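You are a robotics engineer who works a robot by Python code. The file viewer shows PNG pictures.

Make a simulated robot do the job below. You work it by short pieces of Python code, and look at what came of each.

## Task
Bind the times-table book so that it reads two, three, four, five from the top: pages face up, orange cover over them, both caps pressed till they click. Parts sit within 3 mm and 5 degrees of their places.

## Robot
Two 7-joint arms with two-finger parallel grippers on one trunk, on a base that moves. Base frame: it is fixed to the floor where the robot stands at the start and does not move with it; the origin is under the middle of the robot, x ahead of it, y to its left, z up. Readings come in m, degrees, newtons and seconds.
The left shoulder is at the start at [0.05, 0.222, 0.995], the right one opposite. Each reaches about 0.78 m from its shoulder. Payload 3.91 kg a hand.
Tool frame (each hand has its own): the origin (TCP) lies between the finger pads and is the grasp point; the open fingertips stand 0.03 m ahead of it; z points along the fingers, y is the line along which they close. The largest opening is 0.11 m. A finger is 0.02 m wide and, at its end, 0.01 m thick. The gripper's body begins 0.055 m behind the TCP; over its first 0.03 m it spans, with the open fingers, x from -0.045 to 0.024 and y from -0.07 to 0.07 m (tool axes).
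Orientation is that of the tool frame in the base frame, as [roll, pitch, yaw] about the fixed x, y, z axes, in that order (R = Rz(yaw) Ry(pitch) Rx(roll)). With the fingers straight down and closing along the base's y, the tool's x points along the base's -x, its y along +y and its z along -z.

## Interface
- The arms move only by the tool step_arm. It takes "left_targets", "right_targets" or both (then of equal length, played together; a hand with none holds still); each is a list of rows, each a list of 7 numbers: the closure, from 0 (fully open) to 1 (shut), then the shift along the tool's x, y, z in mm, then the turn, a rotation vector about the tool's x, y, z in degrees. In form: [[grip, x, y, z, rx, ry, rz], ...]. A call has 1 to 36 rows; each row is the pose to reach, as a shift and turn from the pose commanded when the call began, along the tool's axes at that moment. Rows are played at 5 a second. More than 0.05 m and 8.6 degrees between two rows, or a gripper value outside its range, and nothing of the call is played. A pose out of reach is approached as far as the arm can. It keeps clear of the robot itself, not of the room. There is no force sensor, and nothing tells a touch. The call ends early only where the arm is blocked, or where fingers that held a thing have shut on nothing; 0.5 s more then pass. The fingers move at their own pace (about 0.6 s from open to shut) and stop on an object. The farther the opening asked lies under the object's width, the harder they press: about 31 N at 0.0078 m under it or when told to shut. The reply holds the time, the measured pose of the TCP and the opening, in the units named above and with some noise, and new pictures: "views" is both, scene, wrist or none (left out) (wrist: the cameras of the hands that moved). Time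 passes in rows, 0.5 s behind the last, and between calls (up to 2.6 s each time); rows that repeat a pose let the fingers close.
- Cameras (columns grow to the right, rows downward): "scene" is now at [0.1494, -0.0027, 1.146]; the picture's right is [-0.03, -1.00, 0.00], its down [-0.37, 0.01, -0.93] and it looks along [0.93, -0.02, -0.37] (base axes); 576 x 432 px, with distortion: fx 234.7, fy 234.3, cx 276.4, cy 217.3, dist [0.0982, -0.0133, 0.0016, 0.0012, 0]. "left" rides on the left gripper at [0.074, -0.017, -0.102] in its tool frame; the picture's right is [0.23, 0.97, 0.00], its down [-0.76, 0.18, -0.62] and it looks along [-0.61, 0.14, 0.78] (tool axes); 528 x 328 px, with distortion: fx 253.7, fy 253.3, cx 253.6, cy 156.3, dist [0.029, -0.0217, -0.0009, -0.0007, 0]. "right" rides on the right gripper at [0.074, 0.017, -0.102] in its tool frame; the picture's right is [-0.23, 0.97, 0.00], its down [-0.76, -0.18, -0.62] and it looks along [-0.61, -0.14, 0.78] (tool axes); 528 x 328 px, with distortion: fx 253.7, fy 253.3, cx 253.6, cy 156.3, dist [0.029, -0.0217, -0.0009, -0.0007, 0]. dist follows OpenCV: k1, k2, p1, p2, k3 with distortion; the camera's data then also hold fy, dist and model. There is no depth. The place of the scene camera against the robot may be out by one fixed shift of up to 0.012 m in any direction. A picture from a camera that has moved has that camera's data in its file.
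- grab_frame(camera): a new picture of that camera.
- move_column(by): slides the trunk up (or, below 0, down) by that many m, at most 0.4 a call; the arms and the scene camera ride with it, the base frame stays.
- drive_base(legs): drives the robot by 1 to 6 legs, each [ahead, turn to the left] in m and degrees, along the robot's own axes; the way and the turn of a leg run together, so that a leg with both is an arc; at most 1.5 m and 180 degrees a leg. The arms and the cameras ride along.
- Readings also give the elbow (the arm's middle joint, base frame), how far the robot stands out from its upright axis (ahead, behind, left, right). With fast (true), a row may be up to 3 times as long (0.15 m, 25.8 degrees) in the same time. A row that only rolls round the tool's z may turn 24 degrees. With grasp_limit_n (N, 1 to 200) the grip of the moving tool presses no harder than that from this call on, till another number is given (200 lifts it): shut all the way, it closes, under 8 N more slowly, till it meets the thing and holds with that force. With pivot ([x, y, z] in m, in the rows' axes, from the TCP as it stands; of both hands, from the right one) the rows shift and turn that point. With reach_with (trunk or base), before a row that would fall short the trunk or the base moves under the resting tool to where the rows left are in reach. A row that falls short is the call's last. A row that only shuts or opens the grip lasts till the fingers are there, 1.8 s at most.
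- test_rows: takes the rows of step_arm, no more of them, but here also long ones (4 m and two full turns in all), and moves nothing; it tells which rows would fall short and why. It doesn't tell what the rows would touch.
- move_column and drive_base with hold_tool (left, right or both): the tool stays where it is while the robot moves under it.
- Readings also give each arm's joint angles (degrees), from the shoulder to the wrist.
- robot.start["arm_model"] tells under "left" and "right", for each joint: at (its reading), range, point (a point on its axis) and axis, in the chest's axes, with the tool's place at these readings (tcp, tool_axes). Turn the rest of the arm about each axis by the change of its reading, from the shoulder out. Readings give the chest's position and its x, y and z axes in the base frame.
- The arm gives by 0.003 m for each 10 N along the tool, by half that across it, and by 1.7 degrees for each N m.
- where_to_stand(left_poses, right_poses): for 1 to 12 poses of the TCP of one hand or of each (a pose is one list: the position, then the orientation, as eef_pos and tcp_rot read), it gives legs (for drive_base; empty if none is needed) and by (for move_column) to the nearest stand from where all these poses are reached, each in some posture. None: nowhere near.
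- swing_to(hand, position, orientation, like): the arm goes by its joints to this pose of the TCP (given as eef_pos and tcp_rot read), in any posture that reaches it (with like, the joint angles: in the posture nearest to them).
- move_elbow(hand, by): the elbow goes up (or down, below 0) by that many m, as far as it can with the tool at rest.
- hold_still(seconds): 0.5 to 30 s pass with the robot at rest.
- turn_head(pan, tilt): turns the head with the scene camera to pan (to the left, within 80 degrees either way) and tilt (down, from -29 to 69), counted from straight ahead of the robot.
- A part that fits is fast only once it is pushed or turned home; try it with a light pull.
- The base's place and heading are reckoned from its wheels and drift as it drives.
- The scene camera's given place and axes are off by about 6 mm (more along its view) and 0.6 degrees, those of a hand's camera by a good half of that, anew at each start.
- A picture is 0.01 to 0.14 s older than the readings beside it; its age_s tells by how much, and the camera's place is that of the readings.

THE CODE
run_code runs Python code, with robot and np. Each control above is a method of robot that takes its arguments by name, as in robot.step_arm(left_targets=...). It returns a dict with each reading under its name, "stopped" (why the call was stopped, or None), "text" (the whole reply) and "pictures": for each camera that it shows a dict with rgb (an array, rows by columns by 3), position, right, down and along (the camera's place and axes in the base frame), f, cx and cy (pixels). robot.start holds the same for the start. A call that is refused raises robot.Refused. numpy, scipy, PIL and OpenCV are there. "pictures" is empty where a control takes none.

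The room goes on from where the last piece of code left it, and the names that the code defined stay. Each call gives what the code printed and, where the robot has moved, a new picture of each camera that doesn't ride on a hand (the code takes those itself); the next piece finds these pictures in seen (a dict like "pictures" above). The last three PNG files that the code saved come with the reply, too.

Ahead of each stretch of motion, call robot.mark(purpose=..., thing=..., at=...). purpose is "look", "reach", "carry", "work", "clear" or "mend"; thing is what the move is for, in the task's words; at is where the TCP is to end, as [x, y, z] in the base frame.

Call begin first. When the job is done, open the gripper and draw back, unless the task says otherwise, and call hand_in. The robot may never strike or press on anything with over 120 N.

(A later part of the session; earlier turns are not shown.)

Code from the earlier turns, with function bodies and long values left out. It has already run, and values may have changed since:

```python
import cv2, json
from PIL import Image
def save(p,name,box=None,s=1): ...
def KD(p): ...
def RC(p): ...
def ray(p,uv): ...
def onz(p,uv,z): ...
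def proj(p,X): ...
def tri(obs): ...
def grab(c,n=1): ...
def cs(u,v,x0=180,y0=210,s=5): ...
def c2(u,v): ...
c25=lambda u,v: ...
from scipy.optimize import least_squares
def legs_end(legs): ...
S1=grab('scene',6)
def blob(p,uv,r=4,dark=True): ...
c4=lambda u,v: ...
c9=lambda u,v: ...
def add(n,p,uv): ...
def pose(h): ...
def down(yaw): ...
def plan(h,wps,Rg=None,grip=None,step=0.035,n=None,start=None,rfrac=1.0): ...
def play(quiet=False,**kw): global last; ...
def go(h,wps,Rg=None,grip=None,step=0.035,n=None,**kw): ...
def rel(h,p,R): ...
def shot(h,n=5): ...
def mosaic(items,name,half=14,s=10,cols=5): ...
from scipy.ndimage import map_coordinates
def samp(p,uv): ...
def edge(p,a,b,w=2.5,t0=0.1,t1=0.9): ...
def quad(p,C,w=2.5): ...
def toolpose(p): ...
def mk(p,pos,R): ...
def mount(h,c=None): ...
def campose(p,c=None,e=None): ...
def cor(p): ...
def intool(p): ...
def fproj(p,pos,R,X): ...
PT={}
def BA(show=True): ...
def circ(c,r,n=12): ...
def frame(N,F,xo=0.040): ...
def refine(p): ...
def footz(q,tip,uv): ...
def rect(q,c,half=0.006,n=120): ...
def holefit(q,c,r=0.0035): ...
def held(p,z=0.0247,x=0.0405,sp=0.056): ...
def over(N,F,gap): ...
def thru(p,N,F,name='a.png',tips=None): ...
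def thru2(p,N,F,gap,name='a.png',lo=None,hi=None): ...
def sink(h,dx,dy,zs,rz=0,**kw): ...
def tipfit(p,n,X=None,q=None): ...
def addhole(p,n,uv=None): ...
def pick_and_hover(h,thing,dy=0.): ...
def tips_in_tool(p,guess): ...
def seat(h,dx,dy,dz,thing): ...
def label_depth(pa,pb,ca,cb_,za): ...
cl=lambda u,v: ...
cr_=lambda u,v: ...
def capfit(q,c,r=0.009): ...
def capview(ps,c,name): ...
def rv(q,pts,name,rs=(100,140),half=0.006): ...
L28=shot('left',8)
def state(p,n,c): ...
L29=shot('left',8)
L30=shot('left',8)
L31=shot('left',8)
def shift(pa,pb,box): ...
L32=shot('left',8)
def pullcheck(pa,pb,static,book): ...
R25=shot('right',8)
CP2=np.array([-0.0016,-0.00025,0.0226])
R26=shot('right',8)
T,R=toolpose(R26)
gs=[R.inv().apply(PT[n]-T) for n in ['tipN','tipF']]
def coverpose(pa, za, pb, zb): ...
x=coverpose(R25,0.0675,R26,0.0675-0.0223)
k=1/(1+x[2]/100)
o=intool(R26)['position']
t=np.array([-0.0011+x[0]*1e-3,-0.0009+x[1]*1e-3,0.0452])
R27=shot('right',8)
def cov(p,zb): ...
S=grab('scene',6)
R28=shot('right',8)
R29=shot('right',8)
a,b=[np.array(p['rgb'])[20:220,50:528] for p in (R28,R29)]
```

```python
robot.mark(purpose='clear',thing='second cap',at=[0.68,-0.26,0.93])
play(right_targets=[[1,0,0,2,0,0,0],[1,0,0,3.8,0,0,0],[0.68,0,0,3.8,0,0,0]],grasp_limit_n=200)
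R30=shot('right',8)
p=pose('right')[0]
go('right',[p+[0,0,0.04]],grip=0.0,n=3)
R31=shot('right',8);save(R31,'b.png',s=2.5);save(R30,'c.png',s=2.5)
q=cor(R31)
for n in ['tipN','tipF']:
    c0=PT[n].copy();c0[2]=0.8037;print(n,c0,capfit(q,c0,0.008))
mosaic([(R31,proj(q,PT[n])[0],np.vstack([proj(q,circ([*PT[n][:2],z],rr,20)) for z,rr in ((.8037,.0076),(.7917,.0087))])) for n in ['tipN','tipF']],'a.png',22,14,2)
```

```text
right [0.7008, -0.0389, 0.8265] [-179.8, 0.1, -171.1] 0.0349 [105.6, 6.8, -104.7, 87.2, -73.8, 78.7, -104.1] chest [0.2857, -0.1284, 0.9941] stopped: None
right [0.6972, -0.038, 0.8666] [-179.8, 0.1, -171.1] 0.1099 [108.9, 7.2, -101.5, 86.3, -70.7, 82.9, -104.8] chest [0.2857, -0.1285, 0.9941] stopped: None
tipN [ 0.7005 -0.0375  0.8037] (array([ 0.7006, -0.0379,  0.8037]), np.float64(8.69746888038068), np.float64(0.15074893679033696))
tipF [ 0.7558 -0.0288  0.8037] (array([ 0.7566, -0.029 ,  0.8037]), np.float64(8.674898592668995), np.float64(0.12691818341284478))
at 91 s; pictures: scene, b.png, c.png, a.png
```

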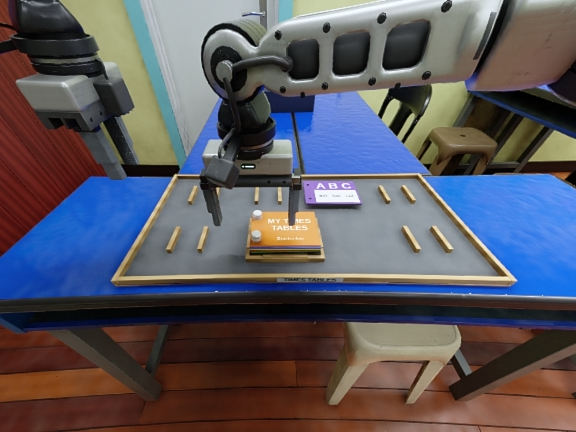

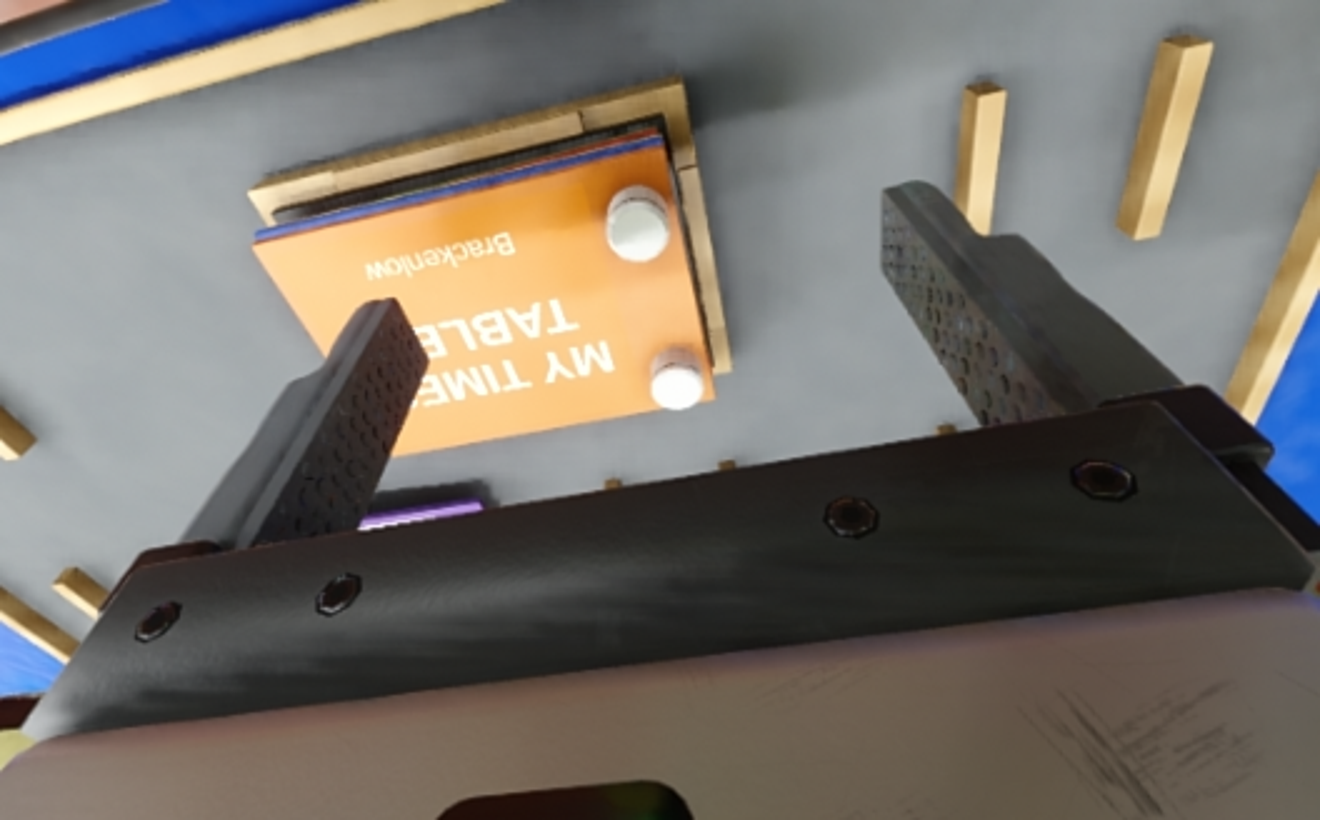

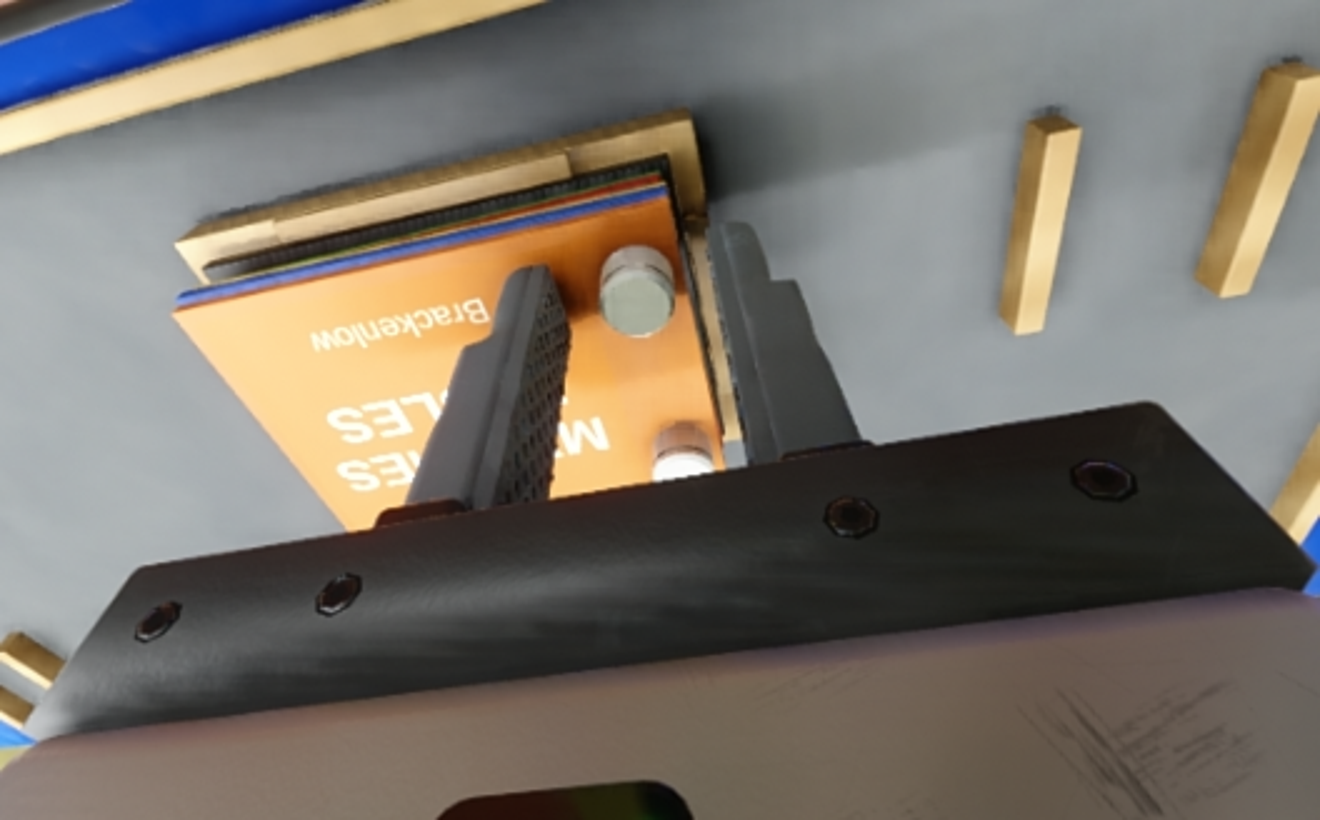

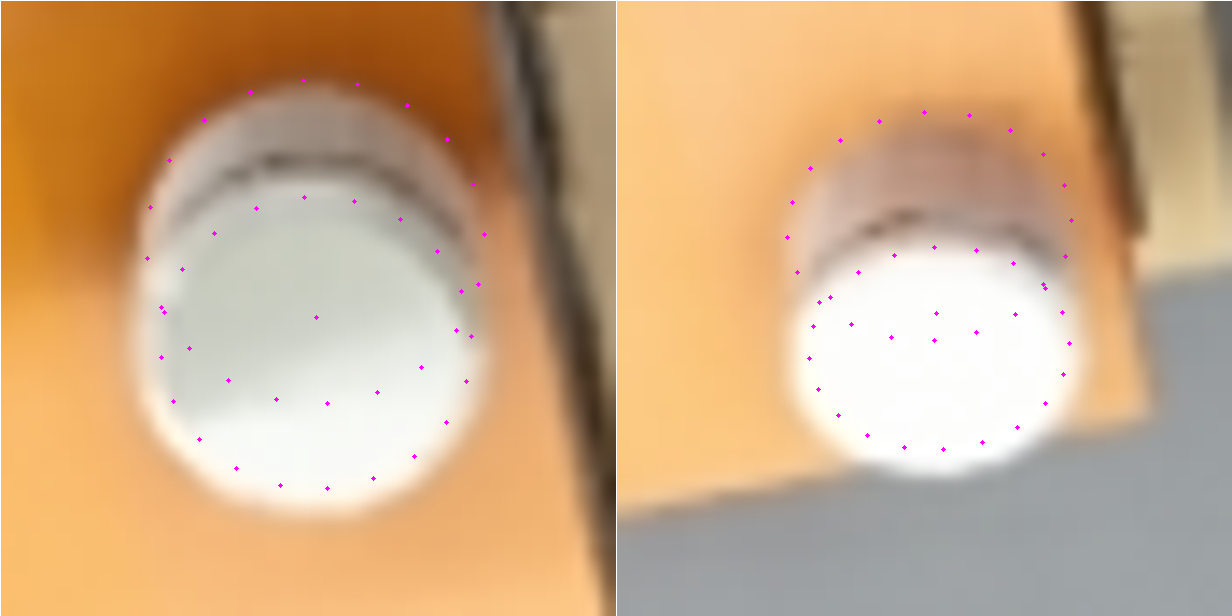

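```python
ql=cor(L32)
c0=PT['tipF'].copy();c0[2]=0.8037
a=capfit(ql,c0,0.0076);b=tipfit(L32,'tipN');print(a,b,np.linalg.norm((a[0]-b[1])[:2]))
T,R=toolpose(L32);rv(intool(L32),[R.inv().apply(PT['tipN']-T)],'a.png')
# cover corners as a common reference in both views
refL=onz(ql,[cs(44,297,120,30,6),cs(989,487,120,30,6)],0.7917);refR=onz(q,[c25(663,146),c25(715,399)],0.7917)
print(refL,np.linalg.norm(np.diff(refL,axis=0)));print(refR,np.linalg.norm(np.diff(refR,axis=0)))
cR=capfit(q,c0,0.008)[0];uvR=proj(q,cR)[0];uvL=proj(ql,a[0])[0]
for z in (.8025,.8031,.8037,.8043,.8049): print(z,(onz(ql,[uvL],z)[0]-refL[1])*1000,(onz(q,[uvR],z)[0]-refR[1])*1000)
mosaic([(L32,cs(44,297,120,30,6)),(L32,cs(989,487,120,30,6)),(R31,c25(663,146)),(R31,c25(715,399))],'b.png',10,16,4)
```

```text
(array([ 0.7553, -0.0295,  0.8037]), np.float64(7.521971645856941), np.float64(0.11047332772580187)) (array([152.6073, 110.3995]), array([ 0.6995, -0.0374,  0.8003]), np.float64(2.274320920733615)) 0.056427740060084636
[[ 0.6822 -0.0289  0.7917]
 [ 0.7701 -0.0144  0.7917]] 0.08902090398261499
[[ 0.6821 -0.0296  0.7917]
 [ 0.7718 -0.0152  0.7917]] 0.09089168193966914
0.8025 [-14.437  -15.8005  10.8   ] [-14.2726 -13.7908  10.8   ]
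0.8031 [-14.5811 -15.4312  11.4   ] [-14.7539 -13.8041  11.4   ]
0.8037 [-14.7252 -15.062   12.    ] [-15.2352 -13.8175  12.    ]
0.8043 [-14.8693 -14.6928  12.6   ] [-15.7165 -13.8308  12.6   ]
0.8049 [-15.0134 -14.3236  13.2   ] [-16.1977 -13.8442  13.2   ]
at 91 s; pictures: a.png, b.png
```

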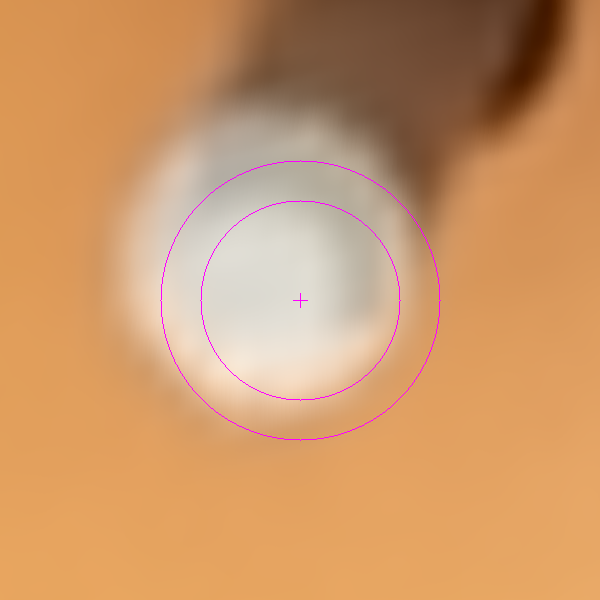

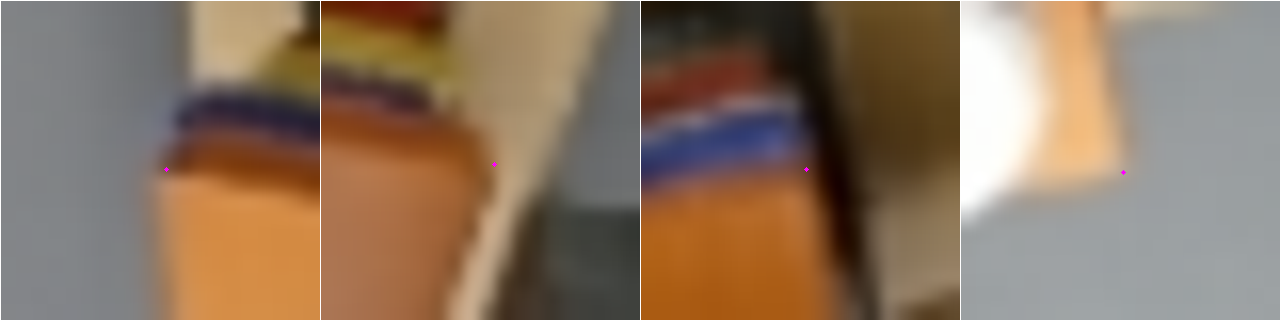

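```python
ql=intool(L30)
xs=np.arange(0.035,-0.004,-0.0001);ys=np.arange(-0.085,0.03,0.0001);Y,X=np.meshgrid(ys,xs)
uv=proj(ql,np.c_[X.ravel(),Y.ravel(),np.full(X.size,0.034)]).reshape(*X.shape,2).astype(np.float32)
I=[cv2.remap(np.array(p['rgb'],np.float32),uv[...,0],uv[...,1],cv2.INTER_CUBIC) for p in (L30,L31,L29,L28,L32)]
Image.fromarray(np.clip(np.vstack(I[:2])*1.5,0,255).astype(np.uint8)).save('a.png')
def sh1(A,B,y0,y1,x0,x1):
    m=(ys>y0)&(ys<y1);a,b=A[:,m].mean(1),B[:,m].mean(1);i=np.where((xs>x0)&(xs<x1))[0]
    f=lambda s:(np.stack([np.interp(i+s[0],np.arange(len(xs)),b[:,c]) for c in range(3)],1)*s[1]-a[i]).ravel()
    return round(-least_squares(f,[0.3,1.]).x[0]*.1,2)
for nm,B in (('pulled',I[1]),('pressed',I[2]),('before press',I[3])):
    print(nm)
    for y0 in np.arange(-.066,.01,.016): print(round(y0,3),'holder',sh1(I[0],B,y0,y0+.016,.0215,.031),'pages',sh1(I[0],B,y0,y0+.016,.0102,.0155))
```

```text
pulled
-0.066 holder 0.1 pages 0.18
-0.05 holder 0.11 pages 0.11
-0.034 holder 0.11 pages 0.07
-0.018 holder 0.19 pages 0.05
-0.002 holder 0.16 pages -0.02
pressed
-0.066 holder -0.07 pages -0.16
-0.05 holder -0.1 pages -0.1
-0.034 holder -0.12 pages -0.12
-0.018 holder -0.01 pages -0.02
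-0.002 holder -0.02 pages 0.0
before press
-0.066 holder 0.07 pages 0.28
-0.05 holder 0.08 pages 0.25
-0.034 holder 0.08 pages 0.19
-0.018 holder 0.04 pages 0.18
-0.002 holder 0.02 pages 0.14
at 91 s; pictures: a.png
```

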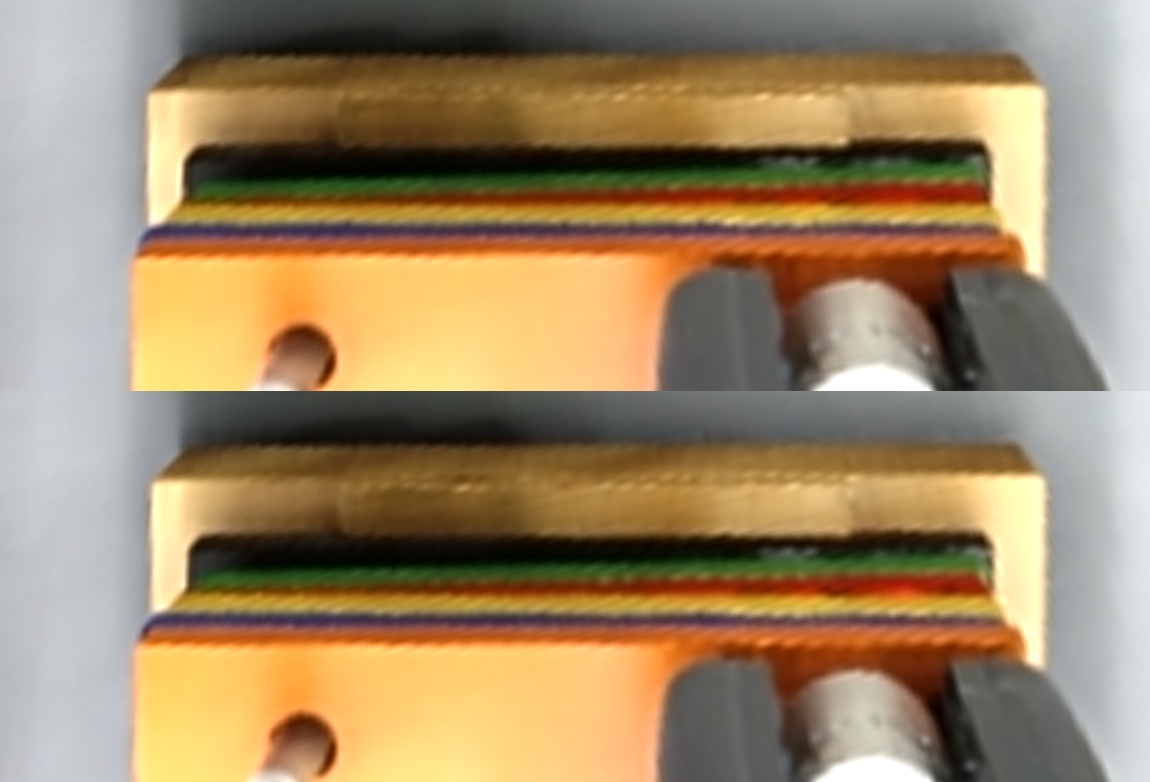

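```python
rr=plan('right',[[0.69,-0.12,0.91],[0.69,-0.31,0.95]],step=0.04)
play(right_targets=rr,left_targets=[[0,0,0,0,0,0,0]]*len(rr),grasp_limit_n=200)
S=grab('scene',8);save(S,'s.png',(215,170,375,290),8);save(S1,'a.png',(215,170,375,290),8)
```

```text
left [0.7174, 0.1698, 0.9316] [179.9, 0.2, 98.7] 0.1096 [105.9, 46.5, -88.7, 91.3, 101.5, -102.2, -43.1] chest [0.2863, -0.1282, 0.9948] stopped: None
right [0.6917, -0.3104, 0.9508] [-179.8, 0.1, -171.0] 0.1099 [121.5, 56.9, -99.0, 112.6, -67.7, 99.7, -124.5] chest [0.2863, -0.1282, 0.9948] stopped: None
at 94 s; pictures: scene, s.png, a.png
```

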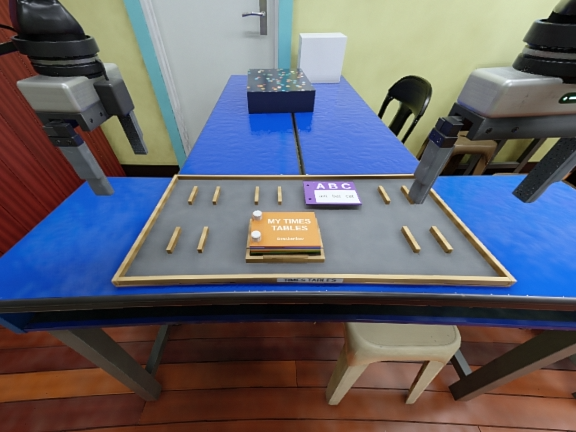

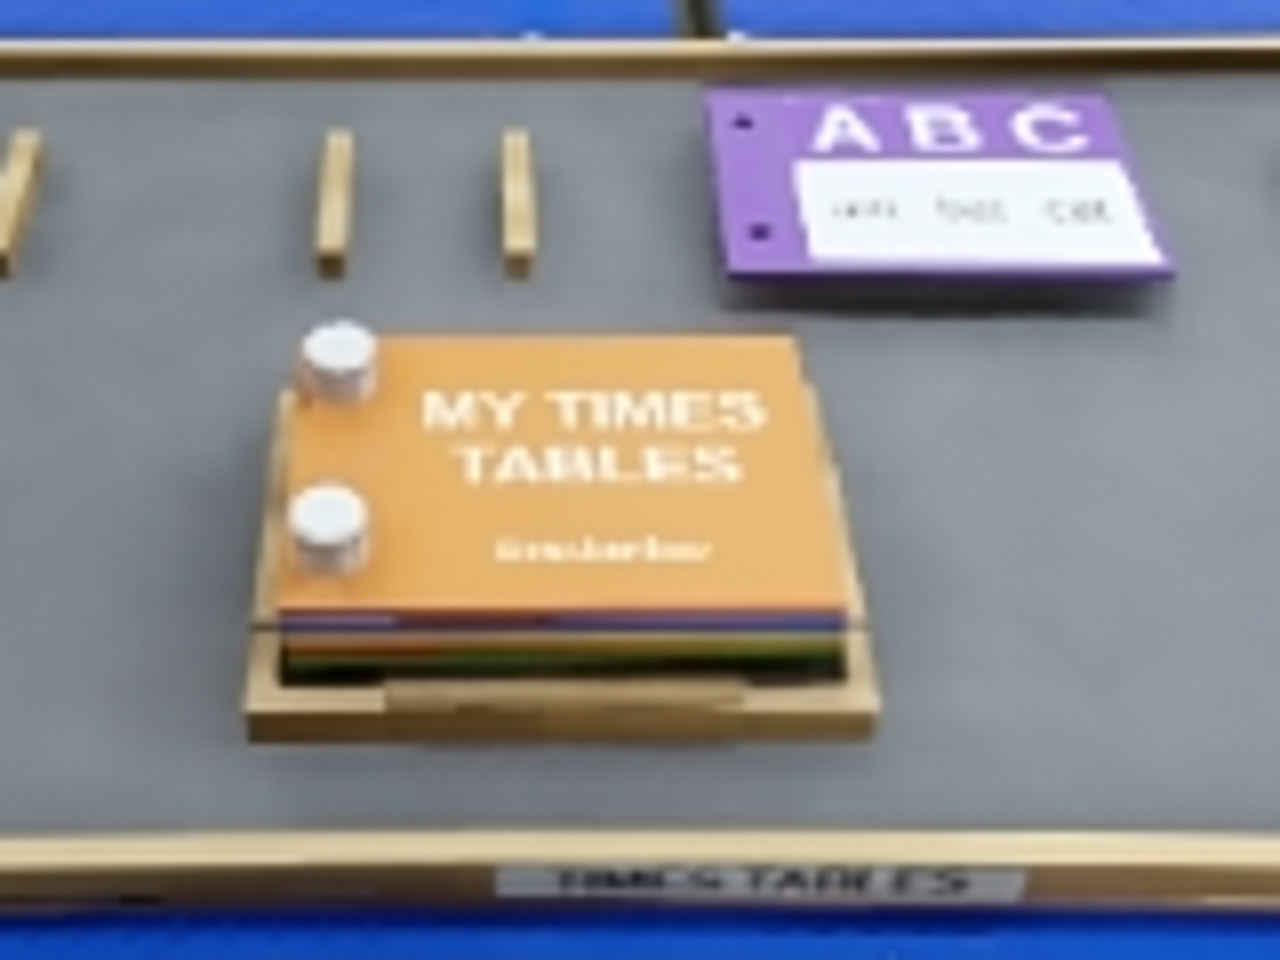

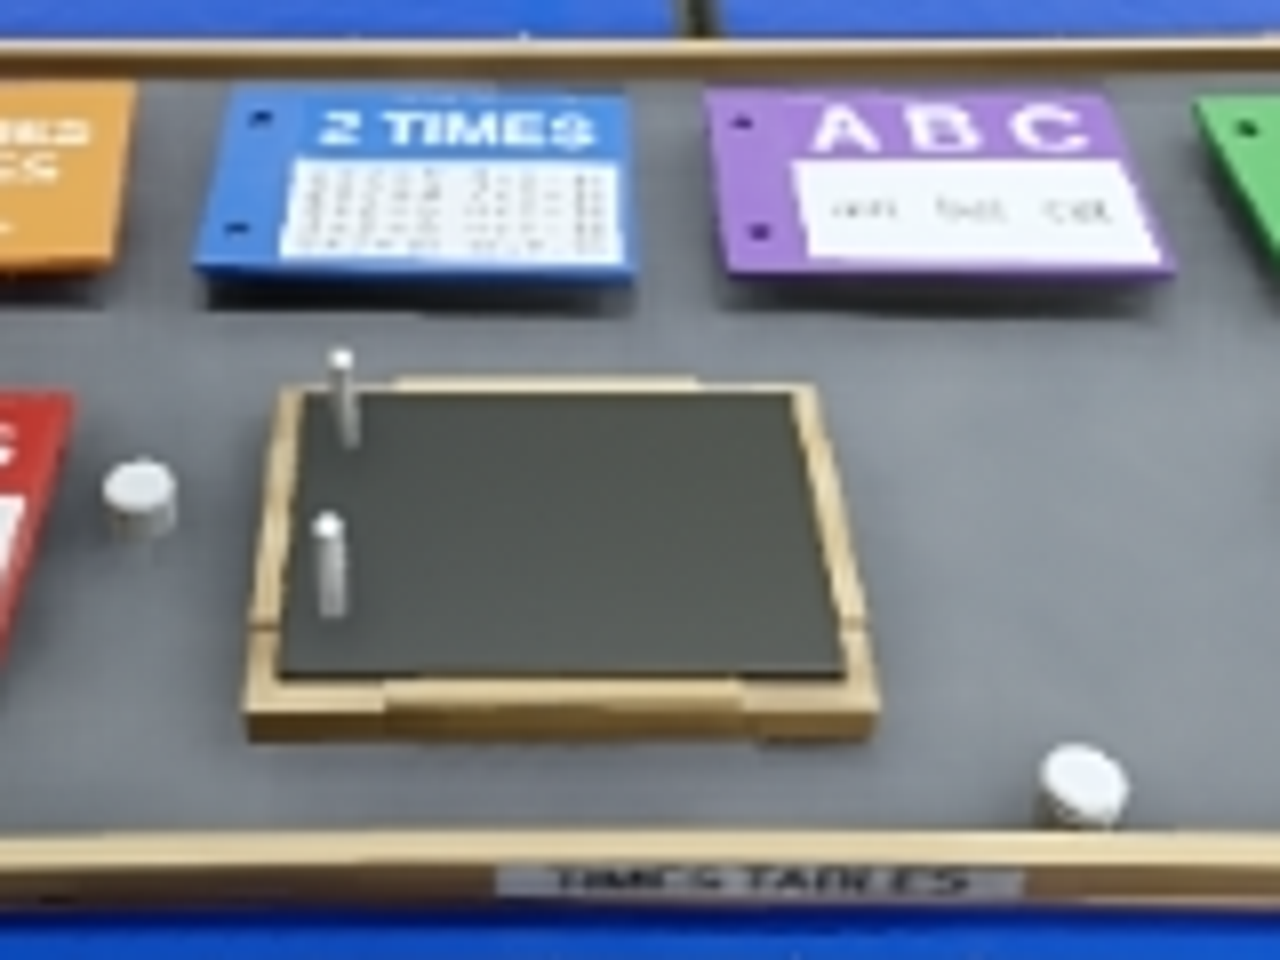

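Request:
hand_in()

```text
Handed in.
```

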